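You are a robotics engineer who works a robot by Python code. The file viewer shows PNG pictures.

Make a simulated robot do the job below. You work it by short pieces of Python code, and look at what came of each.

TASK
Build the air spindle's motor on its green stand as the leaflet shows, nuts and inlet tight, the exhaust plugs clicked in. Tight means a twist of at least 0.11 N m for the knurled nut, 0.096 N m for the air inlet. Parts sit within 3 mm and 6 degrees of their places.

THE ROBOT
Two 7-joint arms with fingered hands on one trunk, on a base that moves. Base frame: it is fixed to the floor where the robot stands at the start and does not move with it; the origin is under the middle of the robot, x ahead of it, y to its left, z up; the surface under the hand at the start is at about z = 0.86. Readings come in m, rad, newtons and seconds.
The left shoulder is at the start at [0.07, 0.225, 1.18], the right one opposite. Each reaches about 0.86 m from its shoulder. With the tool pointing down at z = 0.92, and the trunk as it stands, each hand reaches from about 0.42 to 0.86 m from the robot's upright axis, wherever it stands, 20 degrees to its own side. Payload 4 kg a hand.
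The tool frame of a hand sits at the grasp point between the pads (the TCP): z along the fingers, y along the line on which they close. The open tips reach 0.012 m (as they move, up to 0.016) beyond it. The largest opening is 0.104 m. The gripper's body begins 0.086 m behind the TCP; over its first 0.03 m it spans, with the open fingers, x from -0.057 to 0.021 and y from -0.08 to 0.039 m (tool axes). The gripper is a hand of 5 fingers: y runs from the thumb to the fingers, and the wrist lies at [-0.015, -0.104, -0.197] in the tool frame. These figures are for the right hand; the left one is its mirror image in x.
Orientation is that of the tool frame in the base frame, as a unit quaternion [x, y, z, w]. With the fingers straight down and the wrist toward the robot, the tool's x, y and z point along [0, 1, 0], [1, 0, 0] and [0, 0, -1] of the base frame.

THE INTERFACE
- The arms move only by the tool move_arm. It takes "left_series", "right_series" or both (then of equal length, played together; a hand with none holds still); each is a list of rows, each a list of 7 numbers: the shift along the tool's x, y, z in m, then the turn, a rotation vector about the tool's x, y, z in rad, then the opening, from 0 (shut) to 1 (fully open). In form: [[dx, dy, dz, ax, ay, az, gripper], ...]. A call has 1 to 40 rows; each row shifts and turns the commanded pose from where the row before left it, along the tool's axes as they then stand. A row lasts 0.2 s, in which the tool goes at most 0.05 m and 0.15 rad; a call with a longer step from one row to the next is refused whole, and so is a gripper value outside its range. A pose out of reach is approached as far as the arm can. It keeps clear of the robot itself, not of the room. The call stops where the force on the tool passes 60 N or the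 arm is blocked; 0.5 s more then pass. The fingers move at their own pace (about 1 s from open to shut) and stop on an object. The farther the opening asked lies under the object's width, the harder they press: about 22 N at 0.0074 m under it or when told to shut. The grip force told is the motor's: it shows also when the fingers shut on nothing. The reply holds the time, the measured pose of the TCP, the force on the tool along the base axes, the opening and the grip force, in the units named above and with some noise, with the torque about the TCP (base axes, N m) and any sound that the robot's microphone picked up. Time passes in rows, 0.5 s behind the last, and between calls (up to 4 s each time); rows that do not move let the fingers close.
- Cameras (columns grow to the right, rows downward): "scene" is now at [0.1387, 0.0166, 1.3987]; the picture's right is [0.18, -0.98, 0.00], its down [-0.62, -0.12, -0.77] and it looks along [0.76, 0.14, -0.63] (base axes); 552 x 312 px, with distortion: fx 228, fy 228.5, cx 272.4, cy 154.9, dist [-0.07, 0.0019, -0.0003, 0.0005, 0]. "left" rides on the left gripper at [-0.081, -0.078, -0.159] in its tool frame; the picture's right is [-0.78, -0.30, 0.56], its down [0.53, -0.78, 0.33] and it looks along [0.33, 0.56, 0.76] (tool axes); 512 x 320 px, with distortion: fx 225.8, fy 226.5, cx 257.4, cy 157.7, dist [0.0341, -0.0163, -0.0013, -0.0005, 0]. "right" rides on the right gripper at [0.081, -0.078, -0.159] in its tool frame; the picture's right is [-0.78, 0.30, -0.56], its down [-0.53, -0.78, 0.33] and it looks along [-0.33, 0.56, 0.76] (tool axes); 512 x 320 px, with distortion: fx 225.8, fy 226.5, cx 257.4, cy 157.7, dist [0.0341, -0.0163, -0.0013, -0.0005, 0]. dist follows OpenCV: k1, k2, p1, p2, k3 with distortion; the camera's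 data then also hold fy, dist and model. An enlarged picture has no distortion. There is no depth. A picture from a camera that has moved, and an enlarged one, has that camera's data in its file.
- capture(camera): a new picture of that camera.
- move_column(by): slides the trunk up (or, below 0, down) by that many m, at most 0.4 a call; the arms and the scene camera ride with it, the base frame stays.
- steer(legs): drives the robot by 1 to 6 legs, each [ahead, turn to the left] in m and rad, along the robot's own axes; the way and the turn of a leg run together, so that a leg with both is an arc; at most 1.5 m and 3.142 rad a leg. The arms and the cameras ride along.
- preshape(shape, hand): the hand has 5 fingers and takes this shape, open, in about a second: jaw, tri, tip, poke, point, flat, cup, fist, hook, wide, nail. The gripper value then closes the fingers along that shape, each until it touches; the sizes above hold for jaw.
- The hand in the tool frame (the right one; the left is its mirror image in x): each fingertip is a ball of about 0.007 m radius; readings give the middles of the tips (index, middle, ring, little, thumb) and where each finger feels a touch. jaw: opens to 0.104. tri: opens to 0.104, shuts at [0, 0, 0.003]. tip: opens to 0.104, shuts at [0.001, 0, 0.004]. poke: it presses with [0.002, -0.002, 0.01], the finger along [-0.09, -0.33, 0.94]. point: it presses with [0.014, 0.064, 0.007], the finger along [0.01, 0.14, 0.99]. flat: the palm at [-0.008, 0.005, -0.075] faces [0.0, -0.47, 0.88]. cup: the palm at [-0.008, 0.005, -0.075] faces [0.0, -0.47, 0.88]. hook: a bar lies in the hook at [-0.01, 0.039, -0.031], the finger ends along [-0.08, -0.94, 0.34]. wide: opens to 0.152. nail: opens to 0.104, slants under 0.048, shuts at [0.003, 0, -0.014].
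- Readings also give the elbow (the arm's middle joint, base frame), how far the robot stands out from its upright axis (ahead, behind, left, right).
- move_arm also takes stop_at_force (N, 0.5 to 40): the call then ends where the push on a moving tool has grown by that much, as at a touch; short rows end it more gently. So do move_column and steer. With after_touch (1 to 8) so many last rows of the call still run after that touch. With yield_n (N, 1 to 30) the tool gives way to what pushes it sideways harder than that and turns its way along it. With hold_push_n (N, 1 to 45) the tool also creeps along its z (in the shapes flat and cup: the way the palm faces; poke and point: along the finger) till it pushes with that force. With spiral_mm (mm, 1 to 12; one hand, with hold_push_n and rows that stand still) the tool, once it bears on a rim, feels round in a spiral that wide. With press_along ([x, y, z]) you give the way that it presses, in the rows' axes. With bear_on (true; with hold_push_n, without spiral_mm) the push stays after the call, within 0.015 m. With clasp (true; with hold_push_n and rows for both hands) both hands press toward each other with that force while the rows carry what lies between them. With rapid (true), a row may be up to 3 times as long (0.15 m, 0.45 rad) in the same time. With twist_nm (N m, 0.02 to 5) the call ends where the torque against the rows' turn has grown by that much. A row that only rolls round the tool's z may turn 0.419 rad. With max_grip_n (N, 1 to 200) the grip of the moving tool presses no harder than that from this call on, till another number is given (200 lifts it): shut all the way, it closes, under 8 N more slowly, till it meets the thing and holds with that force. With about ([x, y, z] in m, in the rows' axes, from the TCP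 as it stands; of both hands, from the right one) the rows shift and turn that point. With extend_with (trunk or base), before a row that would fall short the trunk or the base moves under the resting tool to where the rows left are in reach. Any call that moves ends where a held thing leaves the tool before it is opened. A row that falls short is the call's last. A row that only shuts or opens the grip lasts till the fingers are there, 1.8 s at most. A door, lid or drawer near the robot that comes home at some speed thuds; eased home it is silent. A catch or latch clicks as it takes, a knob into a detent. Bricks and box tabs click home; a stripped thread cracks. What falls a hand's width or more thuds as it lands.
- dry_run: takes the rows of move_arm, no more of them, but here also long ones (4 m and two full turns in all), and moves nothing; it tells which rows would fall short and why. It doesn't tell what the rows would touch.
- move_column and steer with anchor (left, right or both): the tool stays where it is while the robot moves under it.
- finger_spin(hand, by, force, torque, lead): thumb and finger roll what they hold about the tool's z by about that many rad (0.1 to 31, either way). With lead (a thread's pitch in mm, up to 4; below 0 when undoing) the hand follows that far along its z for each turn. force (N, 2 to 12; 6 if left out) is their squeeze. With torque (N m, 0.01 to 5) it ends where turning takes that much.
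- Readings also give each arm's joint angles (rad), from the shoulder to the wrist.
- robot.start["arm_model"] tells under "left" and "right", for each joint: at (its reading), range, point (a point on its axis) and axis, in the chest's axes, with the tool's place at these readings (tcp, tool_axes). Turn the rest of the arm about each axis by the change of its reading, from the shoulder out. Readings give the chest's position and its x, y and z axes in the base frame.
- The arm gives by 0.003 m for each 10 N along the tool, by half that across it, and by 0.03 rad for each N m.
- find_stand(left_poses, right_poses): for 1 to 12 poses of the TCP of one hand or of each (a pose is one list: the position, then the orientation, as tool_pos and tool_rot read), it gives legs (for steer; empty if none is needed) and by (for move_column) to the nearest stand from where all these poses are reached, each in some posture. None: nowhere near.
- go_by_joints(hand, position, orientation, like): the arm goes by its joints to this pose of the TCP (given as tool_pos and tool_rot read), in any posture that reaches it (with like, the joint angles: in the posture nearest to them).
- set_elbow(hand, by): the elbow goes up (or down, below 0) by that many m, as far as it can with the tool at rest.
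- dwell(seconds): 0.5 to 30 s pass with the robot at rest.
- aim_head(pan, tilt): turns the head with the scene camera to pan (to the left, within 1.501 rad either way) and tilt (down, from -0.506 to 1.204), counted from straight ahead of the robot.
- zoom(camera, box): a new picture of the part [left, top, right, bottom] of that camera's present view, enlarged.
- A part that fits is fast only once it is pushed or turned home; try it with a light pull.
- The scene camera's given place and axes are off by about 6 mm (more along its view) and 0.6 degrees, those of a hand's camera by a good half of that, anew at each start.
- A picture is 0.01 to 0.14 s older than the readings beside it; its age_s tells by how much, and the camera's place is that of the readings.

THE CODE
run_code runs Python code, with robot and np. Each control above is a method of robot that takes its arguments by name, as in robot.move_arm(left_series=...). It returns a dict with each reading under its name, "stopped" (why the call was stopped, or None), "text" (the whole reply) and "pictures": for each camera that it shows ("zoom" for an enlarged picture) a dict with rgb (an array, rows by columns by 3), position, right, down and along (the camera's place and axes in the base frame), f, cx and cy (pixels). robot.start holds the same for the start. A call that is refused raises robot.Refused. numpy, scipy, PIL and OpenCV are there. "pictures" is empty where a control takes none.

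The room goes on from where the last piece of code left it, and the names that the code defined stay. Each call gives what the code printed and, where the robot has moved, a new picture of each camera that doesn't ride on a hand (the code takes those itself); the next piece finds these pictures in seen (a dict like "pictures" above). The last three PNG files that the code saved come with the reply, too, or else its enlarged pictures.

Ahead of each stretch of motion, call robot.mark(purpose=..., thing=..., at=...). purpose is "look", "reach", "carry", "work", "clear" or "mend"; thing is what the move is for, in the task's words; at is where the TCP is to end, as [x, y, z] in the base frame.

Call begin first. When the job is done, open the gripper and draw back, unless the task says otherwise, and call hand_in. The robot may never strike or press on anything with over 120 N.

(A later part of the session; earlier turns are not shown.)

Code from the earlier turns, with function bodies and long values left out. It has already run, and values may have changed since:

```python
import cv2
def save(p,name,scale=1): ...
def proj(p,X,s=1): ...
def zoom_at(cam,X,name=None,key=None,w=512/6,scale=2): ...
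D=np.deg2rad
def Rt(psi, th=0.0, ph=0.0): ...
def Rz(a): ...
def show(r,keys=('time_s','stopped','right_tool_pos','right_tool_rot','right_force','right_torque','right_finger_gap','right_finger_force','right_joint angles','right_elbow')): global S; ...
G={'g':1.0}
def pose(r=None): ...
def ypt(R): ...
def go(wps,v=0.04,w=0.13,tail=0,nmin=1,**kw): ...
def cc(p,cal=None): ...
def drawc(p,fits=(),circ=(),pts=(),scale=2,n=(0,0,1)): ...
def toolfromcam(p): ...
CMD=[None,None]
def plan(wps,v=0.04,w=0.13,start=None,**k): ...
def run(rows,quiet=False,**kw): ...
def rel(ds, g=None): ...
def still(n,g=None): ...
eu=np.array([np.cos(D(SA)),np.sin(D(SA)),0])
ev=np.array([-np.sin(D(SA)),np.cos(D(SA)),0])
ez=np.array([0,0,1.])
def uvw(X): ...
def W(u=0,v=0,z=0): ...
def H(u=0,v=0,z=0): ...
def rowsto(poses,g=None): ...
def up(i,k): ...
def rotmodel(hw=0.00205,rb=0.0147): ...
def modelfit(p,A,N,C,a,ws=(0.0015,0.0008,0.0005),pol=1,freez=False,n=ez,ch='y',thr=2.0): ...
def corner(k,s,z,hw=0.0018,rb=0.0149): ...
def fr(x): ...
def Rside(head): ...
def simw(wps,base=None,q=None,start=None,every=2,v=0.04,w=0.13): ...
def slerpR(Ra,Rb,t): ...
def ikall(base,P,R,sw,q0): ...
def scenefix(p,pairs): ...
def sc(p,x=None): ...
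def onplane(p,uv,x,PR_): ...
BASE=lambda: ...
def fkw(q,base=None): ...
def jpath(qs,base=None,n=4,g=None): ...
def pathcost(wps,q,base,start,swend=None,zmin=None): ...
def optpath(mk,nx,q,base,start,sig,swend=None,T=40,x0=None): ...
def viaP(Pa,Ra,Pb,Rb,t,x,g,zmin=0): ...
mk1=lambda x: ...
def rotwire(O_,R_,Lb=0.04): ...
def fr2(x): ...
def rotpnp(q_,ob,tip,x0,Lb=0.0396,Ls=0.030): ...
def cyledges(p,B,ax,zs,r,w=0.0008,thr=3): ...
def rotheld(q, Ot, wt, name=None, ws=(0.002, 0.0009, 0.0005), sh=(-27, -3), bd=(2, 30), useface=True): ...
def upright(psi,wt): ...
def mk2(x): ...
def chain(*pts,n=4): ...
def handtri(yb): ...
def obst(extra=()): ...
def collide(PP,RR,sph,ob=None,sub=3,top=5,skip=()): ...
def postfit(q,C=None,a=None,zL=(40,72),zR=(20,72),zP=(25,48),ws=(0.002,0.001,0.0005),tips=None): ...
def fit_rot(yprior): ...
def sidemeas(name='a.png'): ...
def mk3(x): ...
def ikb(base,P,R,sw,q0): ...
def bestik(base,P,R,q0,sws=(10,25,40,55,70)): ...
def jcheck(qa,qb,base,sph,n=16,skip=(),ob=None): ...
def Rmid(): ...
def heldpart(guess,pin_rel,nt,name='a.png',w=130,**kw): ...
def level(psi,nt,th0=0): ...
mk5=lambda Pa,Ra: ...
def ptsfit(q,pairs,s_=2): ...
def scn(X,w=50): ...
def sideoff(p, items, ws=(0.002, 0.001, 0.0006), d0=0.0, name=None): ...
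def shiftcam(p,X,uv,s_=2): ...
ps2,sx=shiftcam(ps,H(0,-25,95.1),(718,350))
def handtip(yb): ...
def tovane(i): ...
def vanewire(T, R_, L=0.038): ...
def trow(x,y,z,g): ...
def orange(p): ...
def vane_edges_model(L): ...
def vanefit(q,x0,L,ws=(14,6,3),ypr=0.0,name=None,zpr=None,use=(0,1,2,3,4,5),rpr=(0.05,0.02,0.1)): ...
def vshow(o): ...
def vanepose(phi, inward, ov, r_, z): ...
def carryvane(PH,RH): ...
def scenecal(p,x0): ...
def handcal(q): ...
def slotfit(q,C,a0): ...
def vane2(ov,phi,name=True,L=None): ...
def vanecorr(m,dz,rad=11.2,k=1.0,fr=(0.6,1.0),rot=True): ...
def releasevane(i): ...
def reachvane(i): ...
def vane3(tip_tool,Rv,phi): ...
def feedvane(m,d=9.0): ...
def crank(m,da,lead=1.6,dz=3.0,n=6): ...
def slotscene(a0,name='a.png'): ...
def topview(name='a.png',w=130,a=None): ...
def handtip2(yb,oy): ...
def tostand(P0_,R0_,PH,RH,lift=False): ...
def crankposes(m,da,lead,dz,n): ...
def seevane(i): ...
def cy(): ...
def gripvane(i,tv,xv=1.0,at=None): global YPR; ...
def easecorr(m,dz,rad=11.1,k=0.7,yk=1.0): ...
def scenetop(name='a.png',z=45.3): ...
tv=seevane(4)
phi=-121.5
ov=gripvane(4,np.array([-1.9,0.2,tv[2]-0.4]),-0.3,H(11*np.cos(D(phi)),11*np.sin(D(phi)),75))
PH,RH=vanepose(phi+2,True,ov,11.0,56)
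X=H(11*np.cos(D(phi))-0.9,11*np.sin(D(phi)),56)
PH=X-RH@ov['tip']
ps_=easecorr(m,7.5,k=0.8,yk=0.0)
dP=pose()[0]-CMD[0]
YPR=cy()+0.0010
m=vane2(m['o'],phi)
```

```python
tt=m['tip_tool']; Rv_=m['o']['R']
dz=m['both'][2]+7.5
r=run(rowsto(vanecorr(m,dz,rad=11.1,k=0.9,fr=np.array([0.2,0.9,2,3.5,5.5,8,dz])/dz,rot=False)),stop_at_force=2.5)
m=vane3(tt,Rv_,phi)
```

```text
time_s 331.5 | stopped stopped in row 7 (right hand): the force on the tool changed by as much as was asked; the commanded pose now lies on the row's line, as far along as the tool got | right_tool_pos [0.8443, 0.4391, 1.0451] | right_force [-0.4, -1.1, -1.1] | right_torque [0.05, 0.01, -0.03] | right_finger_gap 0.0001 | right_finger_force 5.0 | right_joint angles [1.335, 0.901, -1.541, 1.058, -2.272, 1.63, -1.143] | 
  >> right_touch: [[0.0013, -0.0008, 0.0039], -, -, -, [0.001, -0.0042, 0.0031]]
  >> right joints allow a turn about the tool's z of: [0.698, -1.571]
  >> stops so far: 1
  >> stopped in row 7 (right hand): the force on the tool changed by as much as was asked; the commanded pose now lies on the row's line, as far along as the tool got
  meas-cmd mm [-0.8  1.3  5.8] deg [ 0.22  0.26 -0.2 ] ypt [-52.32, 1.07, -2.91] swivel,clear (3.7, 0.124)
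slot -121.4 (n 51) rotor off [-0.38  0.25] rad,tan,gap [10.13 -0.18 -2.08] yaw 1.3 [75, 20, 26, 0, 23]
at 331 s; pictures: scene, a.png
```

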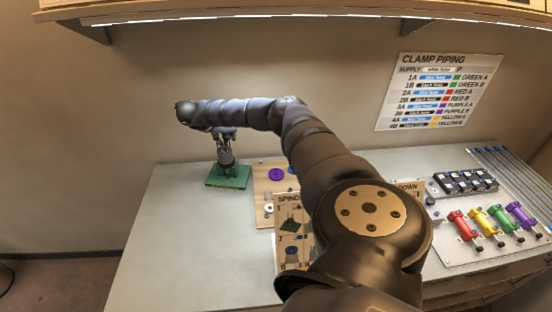

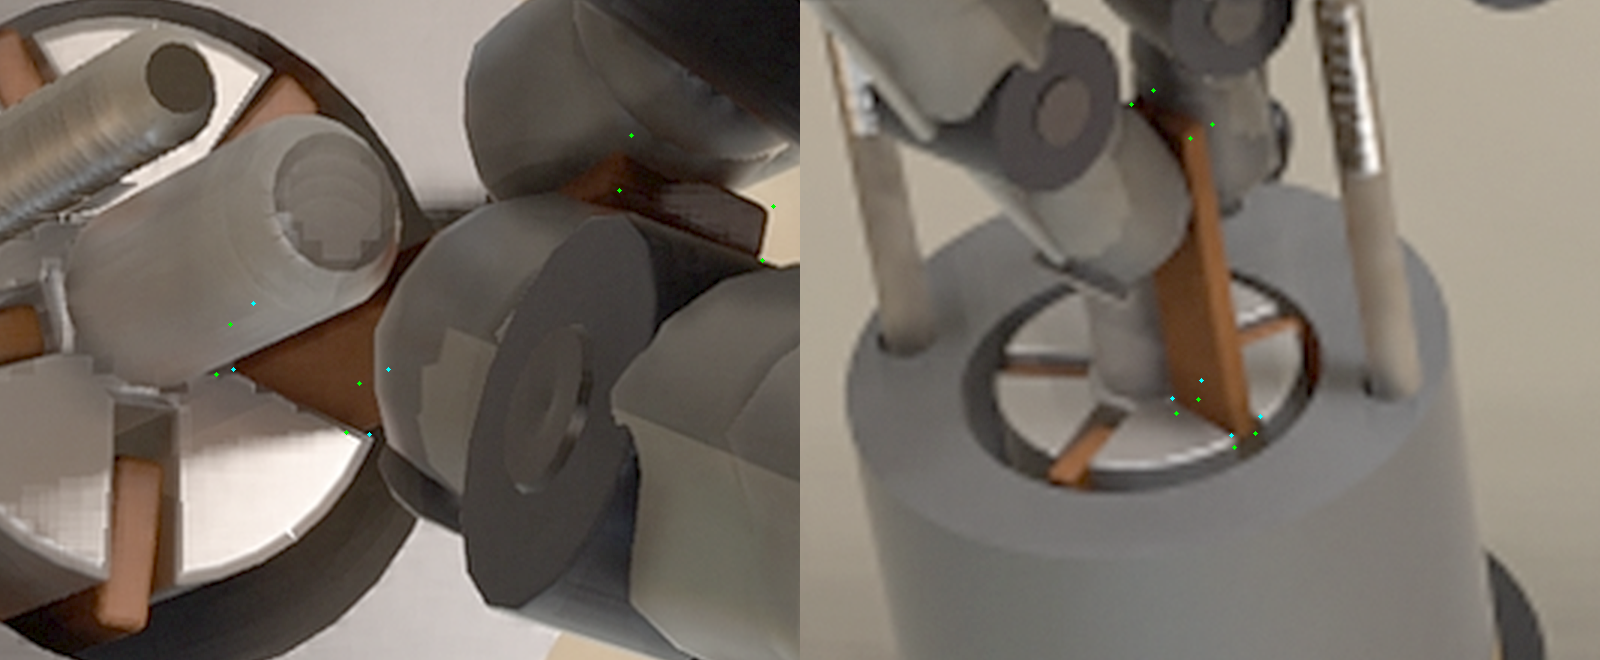

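```python
dz=5.5
r=run(rowsto(vanecorr(m,dz,rad=11.1,k=0.75,fr=np.array([-0.2,0.5,1.8,3.5,dz])/dz,rot=False)),stop_at_force=2.5)
m=vane3(tt,Rv_,phi)
```

```text
time_s 332.9 | stopped None | right_tool_pos [0.8434, 0.4382, 1.0392] | right_force [-0.1, -0.2, 0.1] | right_torque [0.01, -0.03, 0.03] | right_finger_gap 0.0001 | right_finger_force 4.8 | right_joint angles [1.326, 0.897, -1.543, 1.047, -2.274, 1.618, -1.14] | 
  >> right_touch: [[0.0012, -0.0016, 0.0043], -, -, -, [0.0013, -0.0043, 0.0027]]
  >> right joints allow a turn about the tool's z of: [0.524, -1.571]
  >> stops so far: 1
  meas-cmd mm [-1.2  1.  -0.4] deg [ 0.22  0.26 -0.2 ] ypt [-52.32, 1.07, -2.91] swivel,clear (4.0, 0.122)
slot -121.2 (n 51) rotor off [-0.36  0.29] rad,tan,gap [10.63  0.17 -7.15] yaw 1.2 [73, 18, 26, 4, 21]
at 333 s; pictures: scene, a.png
```

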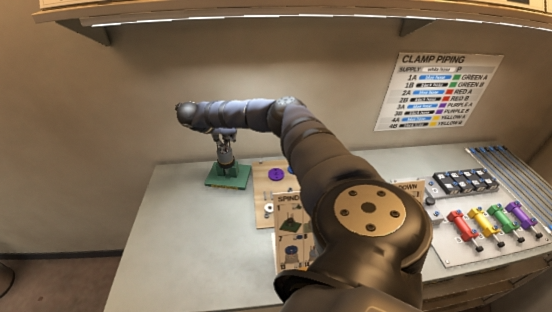

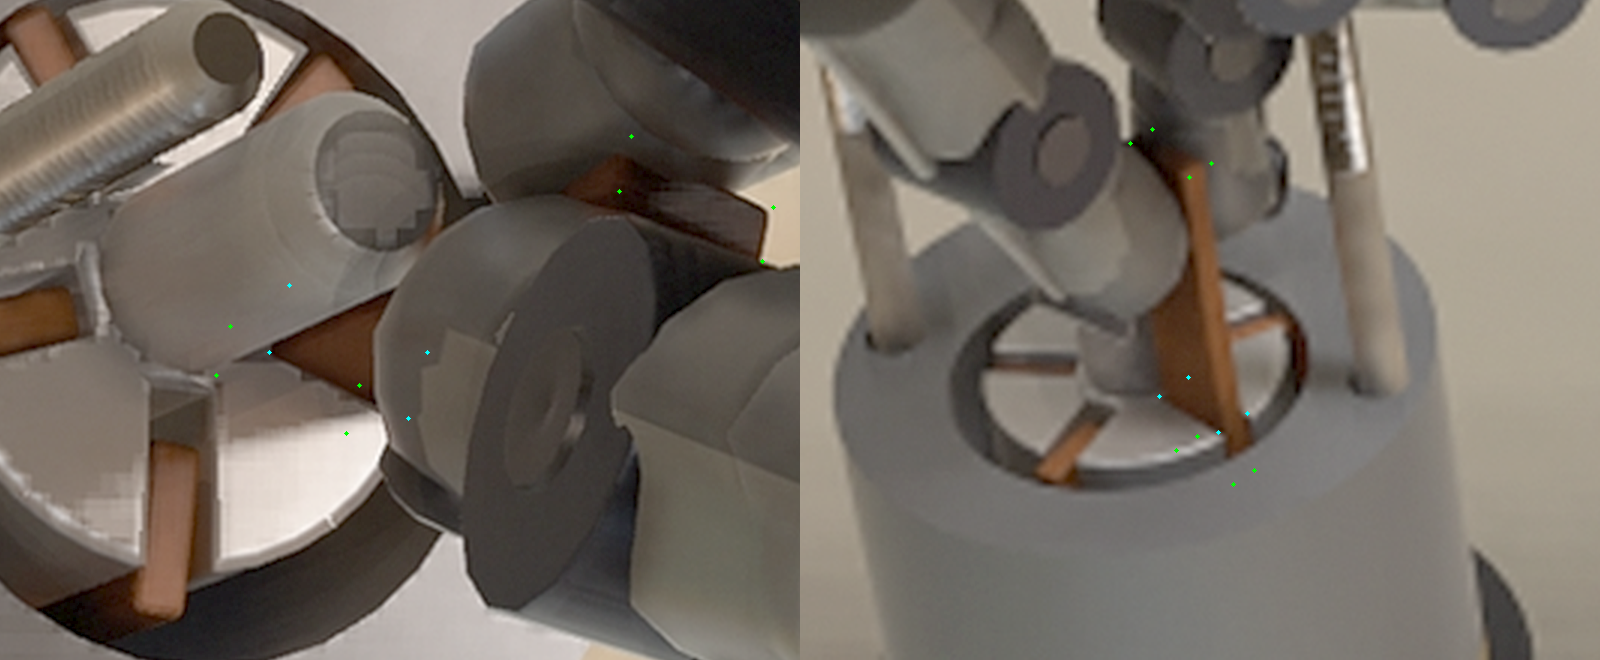

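```python
robot.mark(purpose='clear',thing='vane 5',at=[float(x) for x in CMD[0]+ez*0.014])
print(collide([CMD[0],CMD[0]+ez*0.014],[CMD[1]]*2,handtip2(11,-1),top=2))
r=run(still(1,0.008)+rel([[0,0,0.005],[0,0,0.009]],0.008))
q=zoom_at('right',H(0,0,52),w=85.4); ps=sc(scn(H(0,0,60),38),sx)
save({'rgb':np.hstack([drawc(q)[:630],drawc(ps)[:630,250:850]])},'b.png')
ps=scenetop()
```

```text
[('rodR', np.float64(3.4), 1, [2.0, 12.0, 1.0]), ('rodL', np.float64(18.5), 1, [1.0, -23.0, -22.0])]
time_s 334.8 | stopped None | right_tool_pos [0.8439, 0.4372, 1.0549] | right_force [-0.6, -0.2, 0.0] | right_torque [0.02, -0.01, -0.04] | right_finger_gap 0.0073 | right_finger_force 0.1 | right_joint angles [1.351, 0.911, -1.538, 1.073, -2.272, 1.648, -1.148] | 
  >> right joints allow a turn about the tool's z of: [0.698, -1.571]
  >> stops so far: 1
  meas-cmd mm [-0.7 -0.   1.3] deg [ 0.01  0.19 -0.2 ] ypt [-52.32, 0.99, -3.12] swivel,clear (3.2, 0.128)
at 335 s; pictures: scene, b.png, a.png
```

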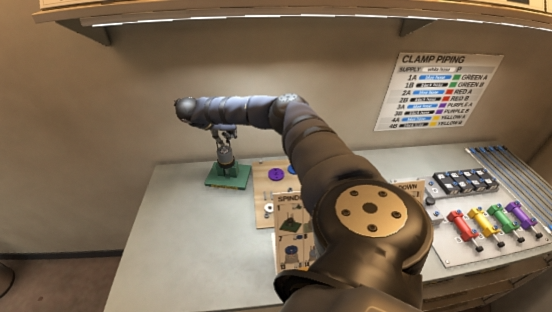

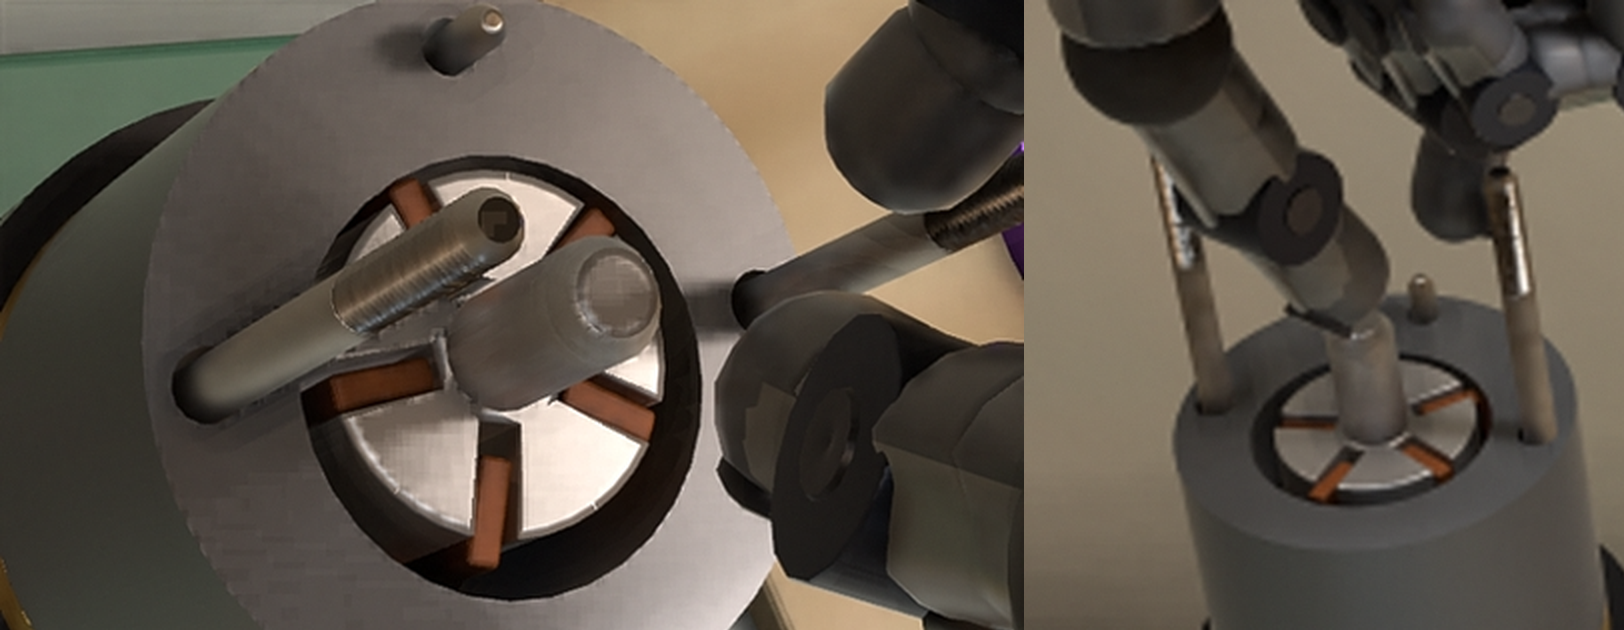

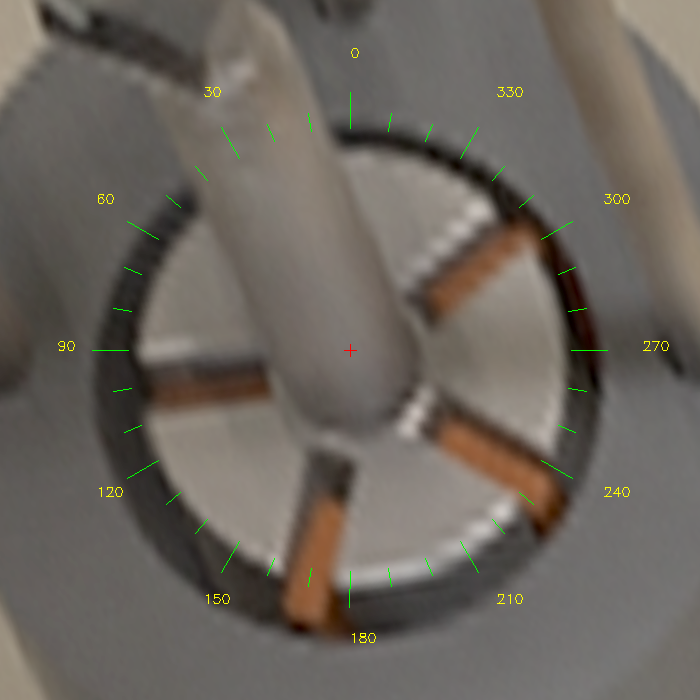

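```python
print(obst().keys())
for psi in(0,6,12,18,24,30,36):
    R_=Rt(psi); P_=H(0,0,64)-R_@np.array([0.001,0,0])
    print(psi,collide([P_+ez*0.02,P_],[R_,R_],handtip(15),top=3,skip=('shaft',)))
```

```text
dict_keys(['rodL', 'rodR', 'pin', 'housing', 'standbase', 'table', 'sleeve', 'cup', 'inlet', 'purple', 'blue', 'n1', 'white'])
0 [('rodR', np.float64(3.4), 1, [-26.0, 3.0, -38.0]), ('pin', np.float64(5.1), 1, [1.0, 15.0, 4.0]), ('housing', np.float64(7.7), 1, [1.0, 15.0, 4.0])]
6 [('rodR', np.float64(5.1), 1, [-26.0, -4.0, -43.0]), ('pin', np.float64(6.0), 1, [1.0, 15.0, 4.0]), ('housing', np.float64(7.7), 1, [1.0, 15.0, 4.0])]
12 [('rodR', np.float64(6.3), 1, [-26.0, -4.0, -43.0]), ('pin', np.float64(7.1), 1, [1.0, 15.0, 4.0]), ('housing', np.float64(7.7), 1, [1.0, 15.0, 4.0])]
18 [('rodR', np.float64(7.7), 1, [-10.0, -8.0, -44.0]), ('housing', np.float64(7.7), 1, [1.0, 15.0, 4.0]), ('pin', np.float64(8.3), 1, [1.0, 15.0, 4.0])]
24 [('rodL', np.float64(5.8), 1, [6.0, 28.0, -29.0]), ('rodR', np.float64(7.5), 1, [0.0, -22.0, -10.0]), ('housing', np.float64(7.7), 1, [1.0, 15.0, 4.0])]
30 [('rodL', np.float64(3.2), 1, [6.0, 28.0, -29.0]), ('rodR', np.float64(5.3), 1, [0.0, -22.0, -10.0]), ('housing', np.float64(7.7), 1, [1.0, 15.0, 4.0])]
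36 [('rodL', np.float64(0.6), 1, [6.0, 28.0, -29.0]), ('rodR', np.float64(2.9), 1, [0.0, -24.0, -15.0]), ('housing', np.float64(7.7), 1, [1.0, 15.0, 4.0])]
at 335 s; pictures: none, as the robot has not moved
```

```python
R1=Rt(14); P1=H(-0.3,0.2,80)-R1@np.array([0.001,0,0])
w=[(H(-2,-3,90),Rt(-25,0,-1),0.012),(P1,R1,0.017)]
rows,PP,RR=plan(w); print(len(rows),collide(PP,RR,handtip(14),top=3), pathcost(w,np.array(S['right_joint angles']),BASE(),(CMD[0].copy(),CMD[1].copy()))[1])
robot.mark(purpose='mend',thing='rotor shaft (roll it so the bore pushes vane 2 back)',at=[float(x) for x in H(0,0,64)])
r=go(w,tail=1)
q=zoom_at('right',H(0,0,55),w=85.4); fs=handcal(q); f_=slotfit(q,fs['C'],-121); Pq,Rq=toolfromcam(q)
RC=f_['C']; off=uvw(RC-fs['C'])*1e3; print(off,f_['n'],fs['cnt'])
top=fs['C']+W(off[0]*1.35,off[1]*1.35,65); print('shaft top in tool',Rq.T@(top-Pq)*1e3, S['right_fingertips'])
save({'rgb':drawc(q,[fs,f_],circ=[(top,0.0036),(top-ez*0.0015,0.005)])},'a.png')
```

```text
10 [('rodR', np.float64(4.0), 1, [1.0, 14.0, 4.0]), ('rodL', np.float64(9.3), 10, [4.0, 23.0, -16.0]), ('pin', np.float64(19.9), 10, [1.0, 14.0, 4.0])] {'n': 10, 'mg': np.float64(0.4), 'elb': np.float64(-0.065), 'clr': np.float64(0.128), 'err': np.float64(0.0), 'wall': np.float64(0.041), 'sw': 8, 'q': array([ 1.31,  1.24, -1.57,  1.35, -2.15,  0.89, -2.13])}
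time_s 337.3 | stopped None | right_tool_pos [0.8499, 0.4435, 1.0436] | right_force [0.1, 0.5, -0.1] | right_torque [-0.02, 0.02, -0.01] | right_finger_gap 0.016 | right_finger_force 0.1 | right_joint angles [1.304, 1.23, -1.553, 1.356, -2.164, 0.897, -2.129] | 
  >> right joints allow a turn about the tool's z of: [1.571, -0.524]
  >> stops so far: 1
  meas-cmd mm [-0.6  0.1 -0.4] deg [ 0.18 -0.14  0.22] ypt [14.22, 0.14, -0.18] swivel,clear (7.6, 0.138)
[-0.8386  0.2521 45.2   ] 59 [73, 24, 31, 1, 24]
shaft top in tool [ 2.0752  1.528  14.8672] [[0.0001, 0.0145, 0.0036], [-0.009, -0.0035, -0.0467], [-0.0248, -0.0071, -0.0554], [-0.0366, -0.0085, -0.062], [0.0007, -0.0159, 0.0025]]
at 337 s; pictures: scene, a.png
```

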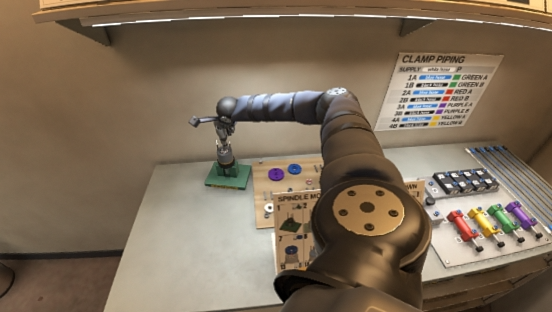

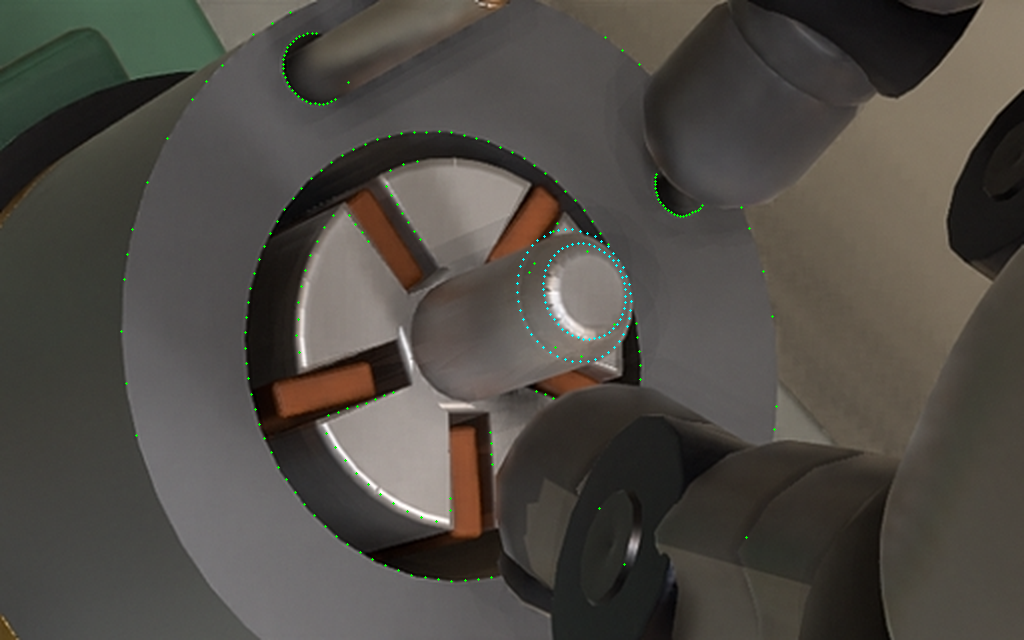

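```python
r=run([trow(0.3,1.4,5,17),trow(0,0,5,17),trow(0,0,4.5,17),trow(0,0,2.5,17)],stop_at_force=3)
q=zoom_at('right',H(0,0,55),w=85.4); fs=handcal(q); Pq,Rq=toolfromcam(q)
print('axis at shaft top in tool',Rq.T@(fs['C']+W(0,0,65)-Pq)*1e3, S['right_fingertips'],fs['cnt'])
ps=sc(scn(H(0,0,66),38),sx)
save({'rgb':np.hstack([drawc(q,[fs])[:630],drawc(ps)[:630,250:850]])},'a.png')
```

```text
time_s 338.5 | stopped None | right_tool_pos [0.8518, 0.4442, 1.0265] | right_force [0.8, 0.4, 0.1] | right_torque [-0.01, 0.01, 0.01] | right_finger_gap 0.016 | right_finger_force 0.1 | right_joint angles [1.272, 1.211, -1.56, 1.325, -2.175, 0.86, -2.114] | 
  >> right joints allow a turn about the tool's z of: [1.571, -0.349]
  >> stops so far: 1
  meas-cmd mm [-0.   0.2 -0.5] deg [ 0.25 -0.05  0.13] ypt [14.13, 0.23, -0.11] swivel,clear (8.9, 0.133)
axis at shaft top in tool [ 1.1526  0.4071 -2.3028] [[0.0001, 0.0145, 0.0036], [-0.009, -0.0035, -0.0467], [-0.0248, -0.0071, -0.0554], [-0.0366, -0.0085, -0.062], [0.0007, -0.0159, 0.0025]] [65, 4, 29, 0, 27]
at 338 s; pictures: scene, a.png
```

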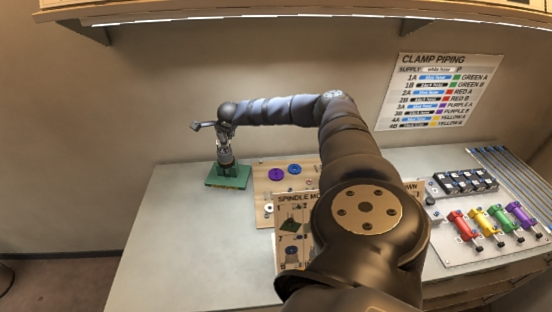

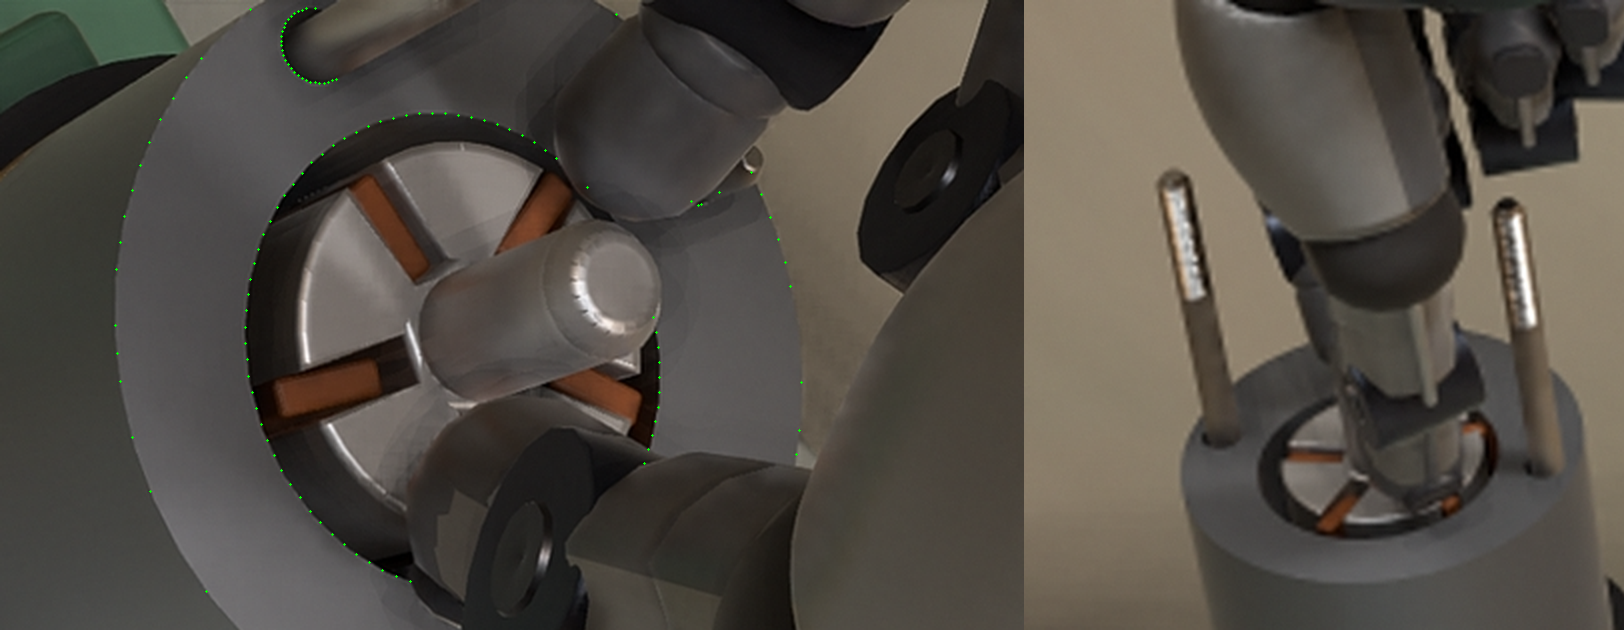

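```python
r=robot.finger_spin(hand='right',by=-1.2,force=5); show(r); print(r['text'][-700:])
q,fs=topview(w=100); f_=slotfit(q,fs['C'],-121+60); print(f_['a']-fs['pin'],f_['n'],uvw(f_['C']-fs['C'])*1e3)
```

```text
time_s 343.8 | stopped None | right_tool_pos [0.8514, 0.4442, 1.0263] | right_tool_rot [0.615, 0.789, 0.002, -0.001] | right_force [-0.4, 0.1, -0.1] | right_torque [0.02, 0.0, -0.02] | right_finger_gap 0.011 | right_finger_force 0.1 | right_joint angles [1.272, 1.211, -1.56, 1.326, -2.176, 0.859, -2.112] | right_elbow [0.5759, 0.165, 1.3148] | 
  >> right_mean force: [-0.03, -0.06, 0.12]
  >> stops so far: 1
  >> fingers rolled: -1.518
  >> strokes: 1
torque: [0.02, 0.0, -0.02]
right_finger_gap: 0.011
right_finger_force: 0.1
right_shape: tip
right_fingertips: [[0.0045, 0.0137, 0.0057], [-0.0081, -0.0025, -0.0496], [-0.0254, -0.0056, -0.0568], [-0.036, -0.0071, -0.0642], [-0.0037, -0.0142, 0.0036]]
right_joint angles: [1.272, 1.211, -1.56, 1.326, -2.176, 0.859, -2.112]
right_elbow: [0.5759, 0.165, 1.3148]
trunk travel left (down, up): [-0.847, 0.093]
robot x, y, heading: [0.0424, 0.3546, 0.878]
stands out: [0.633, 0.27, 0.611, 0.624]
chest position: [0.0413, 0.3532, 1.3529]
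chest axes: [[0.6434, 0.7656, -0.0001], [-0.7656, 0.6434, 0.0001], [0.0001, 0.0, 1.0]]
head pan, tilt: [-1.049, 0.723]
stops so far: 1
fingers rolled: -1.518
strokes: 1
[0.85   0.4448 0.9649] -17.70152281471578 [61, 32, 42]
-45.069735392759 50 [-0.3328  0.3302 45.2   ]
at 344 s; pictures: scene, a.png
```

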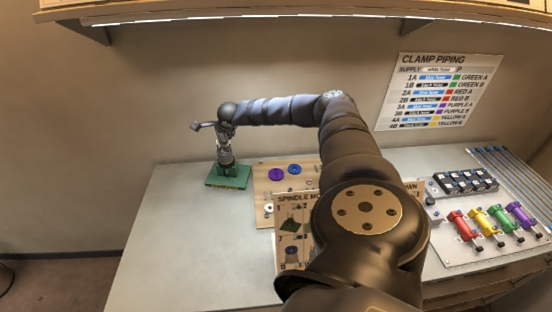

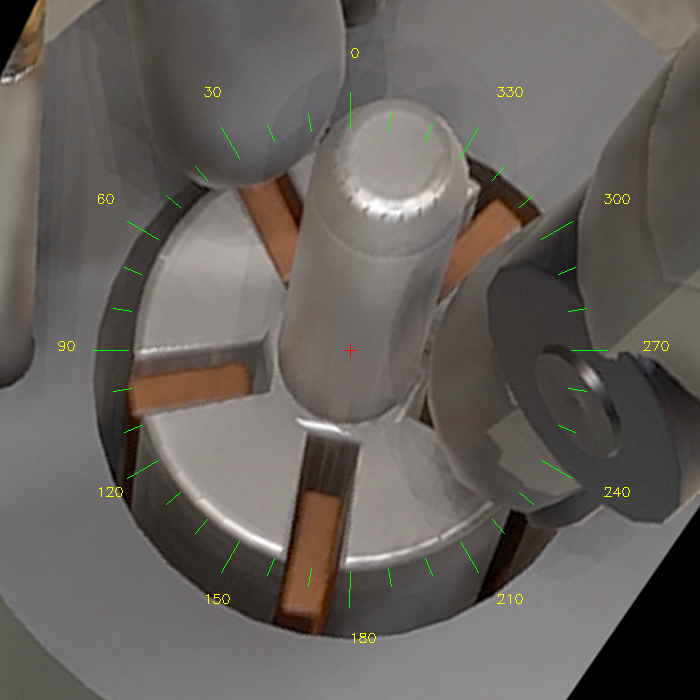

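```python
q=zoom_at('right',H(0,0,48),w=85.4); ps=sc(scn(H(0,0,52),24),sx)
g2=lambda im:np.clip((im/255.)**0.6*255,0,255).astype(np.uint8)
save({'rgb':g2(drawc(q))},'b.png'); save({'rgb':g2(drawc(ps))},'a.png')
```

```text
at 344 s; pictures: b.png, a.png
```

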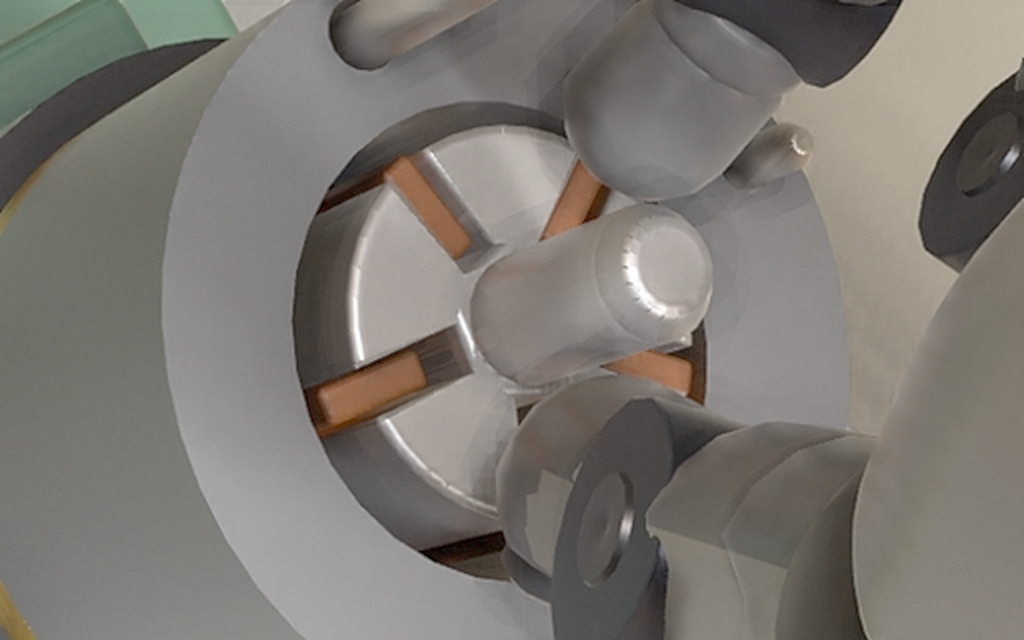

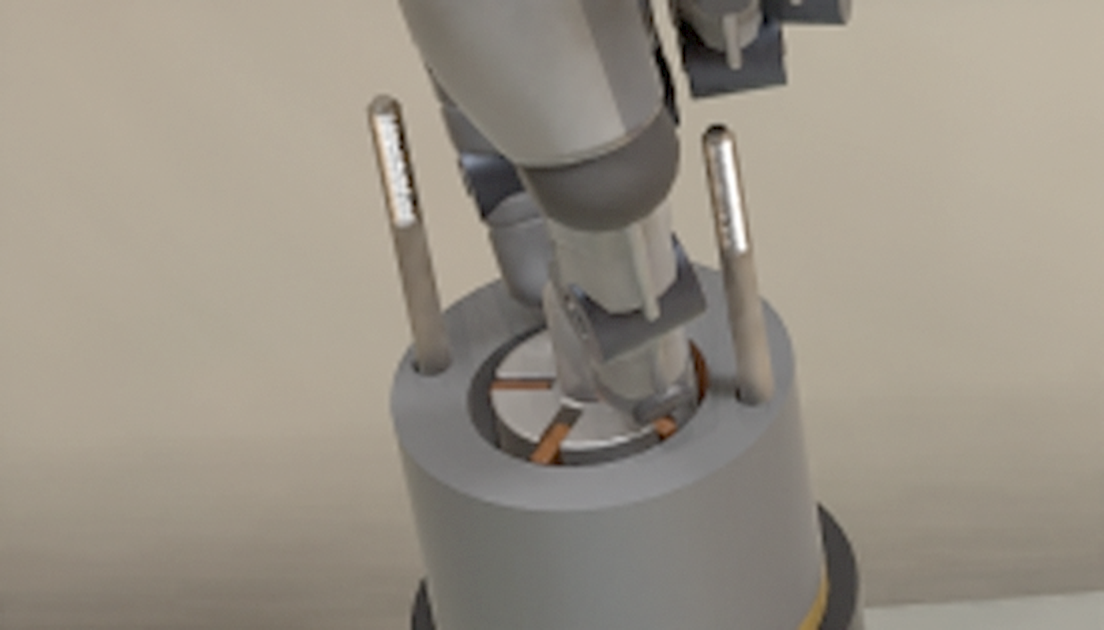

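```python
import glob,os
from PIL import Image
fl=sorted(glob.glob('pics/0[0-1]*_zoom.png'))[:14]; print(fl, os.getcwd())
ims=[Image.open(f).convert('RGB') for f in fl[:9]]
W_=max(i.size[0] for i in ims); H_=max(i.size[1] for i in ims)
sheet=Image.new('RGB',(W_*3,H_*3))
for k,i in enumerate(ims): sheet.paste(i,((k%3)*W_,(k//3)*H_))
sheet.save('a.png')
```

```text
['pics/002_zoom.png', 'pics/003_zoom.png', 'pics/004_zoom.png', 'pics/005_zoom.png', 'pics/006_zoom.png', 'pics/007_zoom.png', 'pics/008_zoom.png', 'pics/012_zoom.png', 'pics/013_zoom.png', 'pics/014_zoom.png', 'pics/015_zoom.png', 'pics/016_zoom.png', 'pics/017_zoom.png'] /workdir/runs/start0
at 344 s; pictures: a.png
```

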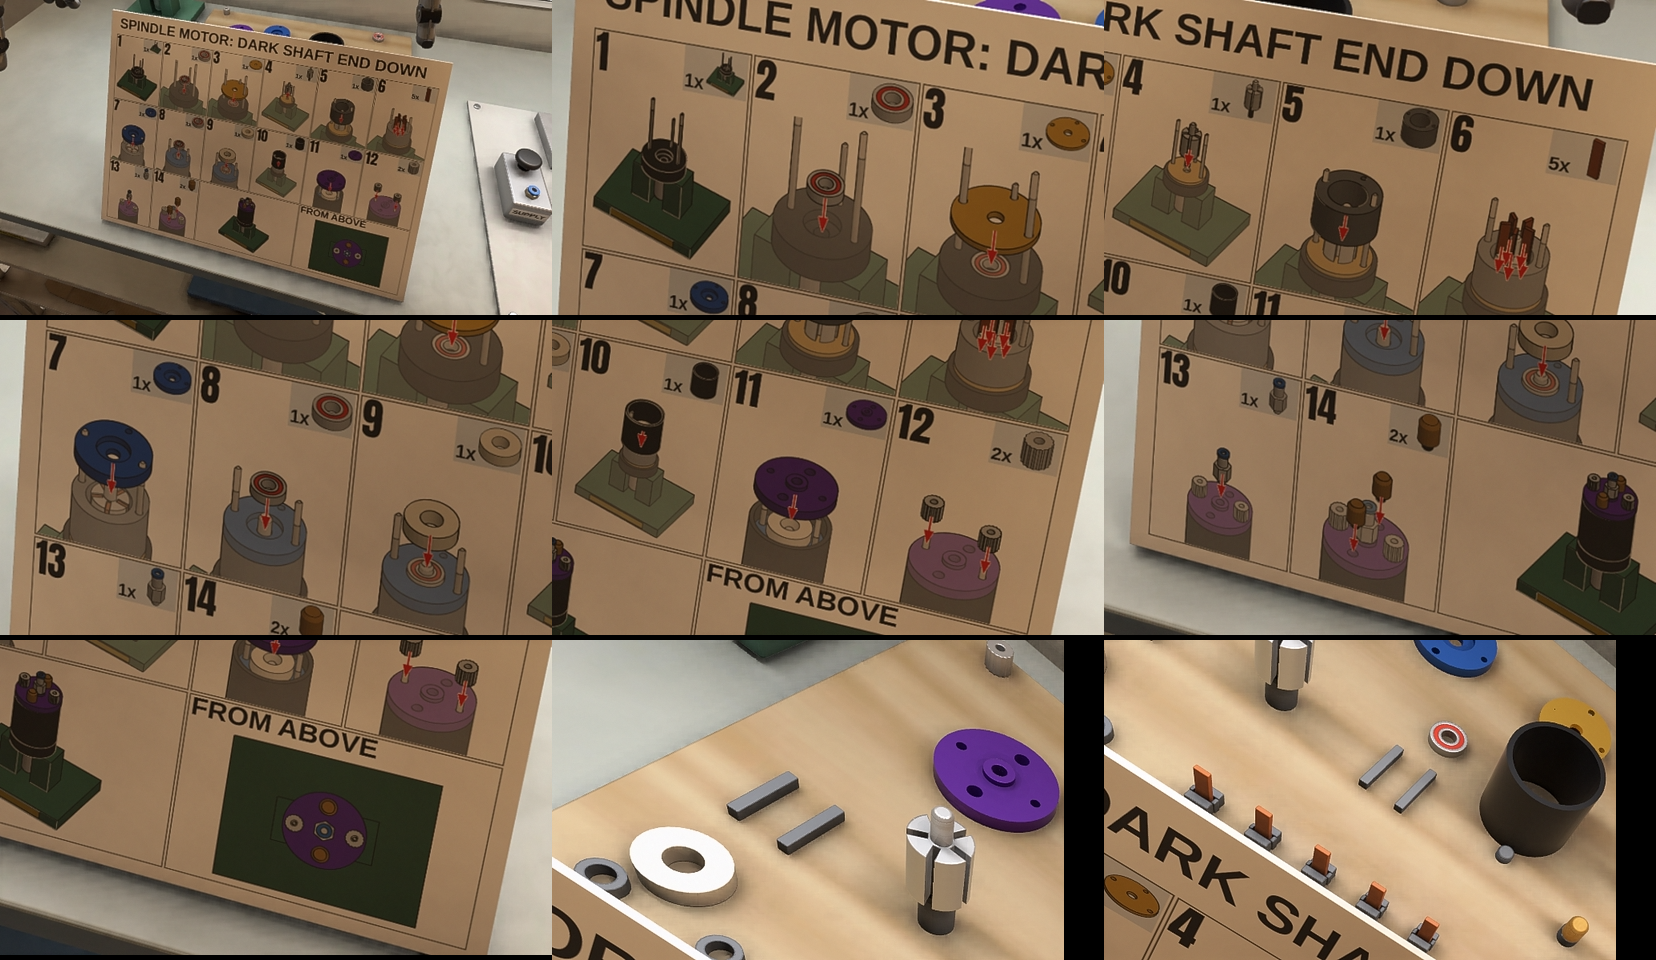

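```python
a=Image.open('pics/005_zoom.png').convert('RGB').crop((60,140,170,230)).resize((990,810),Image.LANCZOS)
b=Image.open('pics/004_zoom.png').convert('RGB').crop((360,200,470,290)).resize((990,810),Image.LANCZOS)
im=np.hstack([np.array(a),np.array(b)]).astype(float); im=(im-im.min())/(im.max()-im.min())*255
Image.fromarray(im.astype(np.uint8)).save('a.png')
```

```text
at 344 s; pictures: a.png
```

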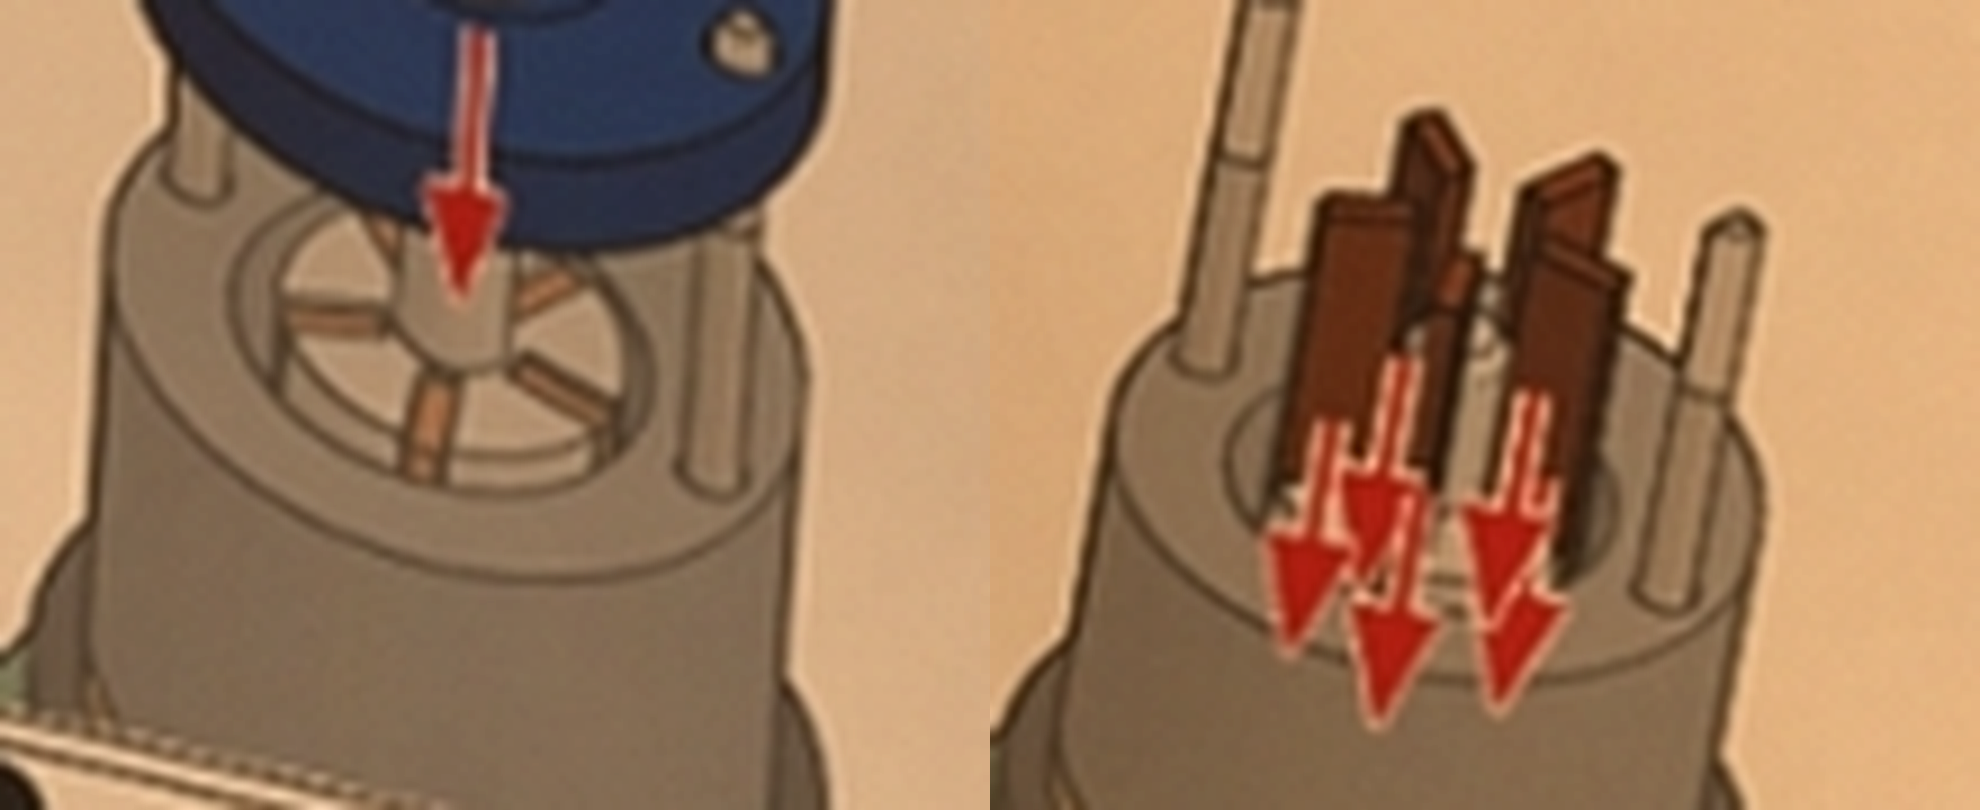

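```python
for psi in(-14,-10,-6,-2,14,26,30,34,38,42):
    R_=Rt(psi); P_=H(0,0,64.0)-R_@np.array([0.001,0,0])
    print(psi,[(c[0],float(c[1])) for c in collide([P_+ez*0.001,P_],[R_,R_],handtip(11),top=2)],[(c[0],float(c[1])) for c in collide([P_+ez*0.001,P_],[R_,R_],handtip(14),top=2)])
for tgt in(34,38):
    w=[(H(0,0,64),Rt(tgt),0.01)]
    print(pathcost(w,np.array(S['right_joint angles']),BASE(),(CMD[0].copy(),CMD[1].copy()))[1])
print(CMD[0],pose()[0],G)
```

```text
-14 [('rodR', -0.1), ('pin', 7.1)] [('rodR', -0.1), ('pin', 4.6)]
-10 [('rodR', 0.6), ('pin', 7.2)] [('rodR', 0.6), ('pin', 4.8)]
-6 [('rodR', 1.6), ('pin', 7.4)] [('rodR', 1.6), ('pin', 5.1)]
-2 [('rodR', 2.7), ('pin', 7.7)] [('rodR', 2.7), ('pin', 5.5)]
14 [('rodR', 6.7), ('rodL', 7.6)] [('rodR', 6.7), ('housing', 7.7)]
26 [('rodL', 2.7), ('rodR', 5.8)] [('rodL', 4.3), ('rodR', 6.5)]
30 [('rodL', 1.0), ('rodR', 4.4)] [('rodL', 2.6), ('rodR', 5.0)]
34 [('rodL', -0.6), ('rodR', 3.0)] [('rodL', 0.8), ('rodR', 3.4)]
38 [('rodL', -2.3), ('rodR', 1.6)] [('rodL', -0.9), ('rodR', 1.9)]
42 [('rodL', -4.0), ('rodR', -0.0)] [('rodL', -2.6), ('rodR', 0.3)]
{'n': 4, 'mg': np.float64(0.32), 'elb': np.float64(-0.069), 'clr': np.float64(0.134), 'err': np.float64(0.0), 'wall': np.float64(0.04), 'sw': 10, 'q': array([ 1.26,  1.25, -1.56,  1.26, -1.86,  0.67, -2.68])}
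{'n': 5, 'mg': np.float64(0.18), 'elb': np.float64(-0.069), 'clr': np.float64(0.134), 'err': np.float64(0.0), 'wall': np.float64(0.04), 'sw': 10, 'q': array([ 1.26,  1.26, -1.55,  1.24, -1.77,  0.65, -2.82])}
[0.8518 0.444  1.027 ] [0.8514 0.4442 1.0263] {'g': 0.16346153846153846}
at 344 s; pictures: none, as the robot has not moved
```

```python
PCS=np.array([0.0011,0.0004,0.003])
def yawabout(da,n,pc=PCS,shift=np.zeros(3)):
    P,R=CMD[0].copy(),CMD[1].copy(); A=P+R@pc
    return [(A+shift*min(1,t*2)+Rz(D(da*t))@(P-A),Rz(D(da*t))@R) for t in np.linspace(0,1,n+1)[1:]]
def rotorview(a0,name='a.png'):
    q=zoom_at('right',H(0,0,50),w=100); fs=handcal(q); best=None
    for off in((0,0),(-1.5,0),(0,1.2),(0,-1.2)):
        f_=slotfit(q,fs['C']+W(*off,0),a0)
        if best is None or f_['n']>best['n']+2: best=f_
    f_=best; Pq,Rq=toolfromcam(q); a=f_['a']-fs['pin']; off=uvw(f_['C']-fs['C'])[:2]*1e3
    ax=Rq.T@(fs['C']+W(0,0,60)-Pq)
    print('slots at %.1f'%a,'n',f_['n'],'rotor off',off.round(2),'axis in tool',(ax*1e3).round(2),fs['cnt'])
    n=760; res=0.00006; g_=(np.arange(n)-(n-1)/2)*res
    X=fs['C']+W(0,0,44.3)+(-g_[:,None,None])*eu+(-g_[None,:,None])*ev; uv=proj(cc(q),X.reshape(-1,3)).astype(np.float32).reshape(n,n,2)
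    im=cv2.remap(np.asarray(q['rgb']).astype(np.uint8),uv[...,0],uv[...,1],cv2.INTER_CUBIC); im=np.clip((im/255.)**0.6*255,0,255).astype(np.uint8)
    px=lambda r_,a_:(int(round((n-1)/2-r_*np.sin(D(a_))/res)),int(round((n-1)/2-r_*np.cos(D(a_))/res)))
    for r_,col in((14.7,(0,255,0)),(16.7,(255,255,0)),(17.7,(255,0,0)),(6,(0,255,0)),(8,(255,255,0)),(9,(255,0,0))):
        for a_ in np.arange(0,360,3 if r_>10 else 6): cv2.circle(im,px(r_*1e-3,a_),1,col,-1)
    for a_ in range(0,360,30): cv2.putText(im,str(a_),px(0.021,a_),0,0.45,(0,255,255),1)
    ps=sc(scn(H(0,0,50),24),sx); B=g2(drawc(ps,scale=2))
    B=np.pad(B,((0,max(0,n-B.shape[0])),(0,0),(0,0)))[:n,200:900]
    save({'rgb':np.hstack([im,B])},name); return a,off,ax
robot.mark(purpose='mend',thing='rotor (turn it slowly so the bore pushes the vanes back)',at=[float(x) for x in H(0,0,63.5)])
r=run(rowsto(yawabout(-21,3,shift=ez*0.001),15e-3)+still(1,0.0)+still(1,0.0),max_grip_n=4,stop_at_force=4); print(r['right_fingertips'])
a,off,ax=rotorview(-45)
```

```text
time_s 346.1 | stopped None | right_tool_pos [0.8502, 0.4448, 1.03] | right_force [0.7, -0.6, 0.6] | right_torque [-0.02, 0.03, 0.01] | right_finger_gap 0.0028 | right_finger_force 3.8 | right_joint angles [1.281, 1.129, -1.543, 1.302, -2.292, 1.126, -1.735] | 
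  >> right_mean force: [-0.31, -0.73, 1.1]
  >> right_touch: [[0.0024, 0.0034, 0.0051], -, -, -, [0.002, -0.0058, 0.0034]]
  >> right joints allow a turn about the tool's z of: [1.222, -0.873]
  >> stops so far: 1
  meas-cmd mm [-1.2  0.7  2. ] deg [-0.16  0.01  0.19] ypt [-6.81, -0.16, -0.01] swivel,clear (6.8, 0.129)
[[0.0014, 0.0097, 0.0051], [-0.0087, -0.0032, -0.0521], [-0.0252, -0.0069, -0.0609], [-0.0358, -0.0069, -0.0664], [0.0003, -0.0107, 0.0025]]
slots at -43.6 n 52 rotor off [-0.15  0.95] axis in tool [ 0.75 -0.17  4.39] [64, 10, 31, 4, 50]
at 346 s; pictures: scene, a.png
```

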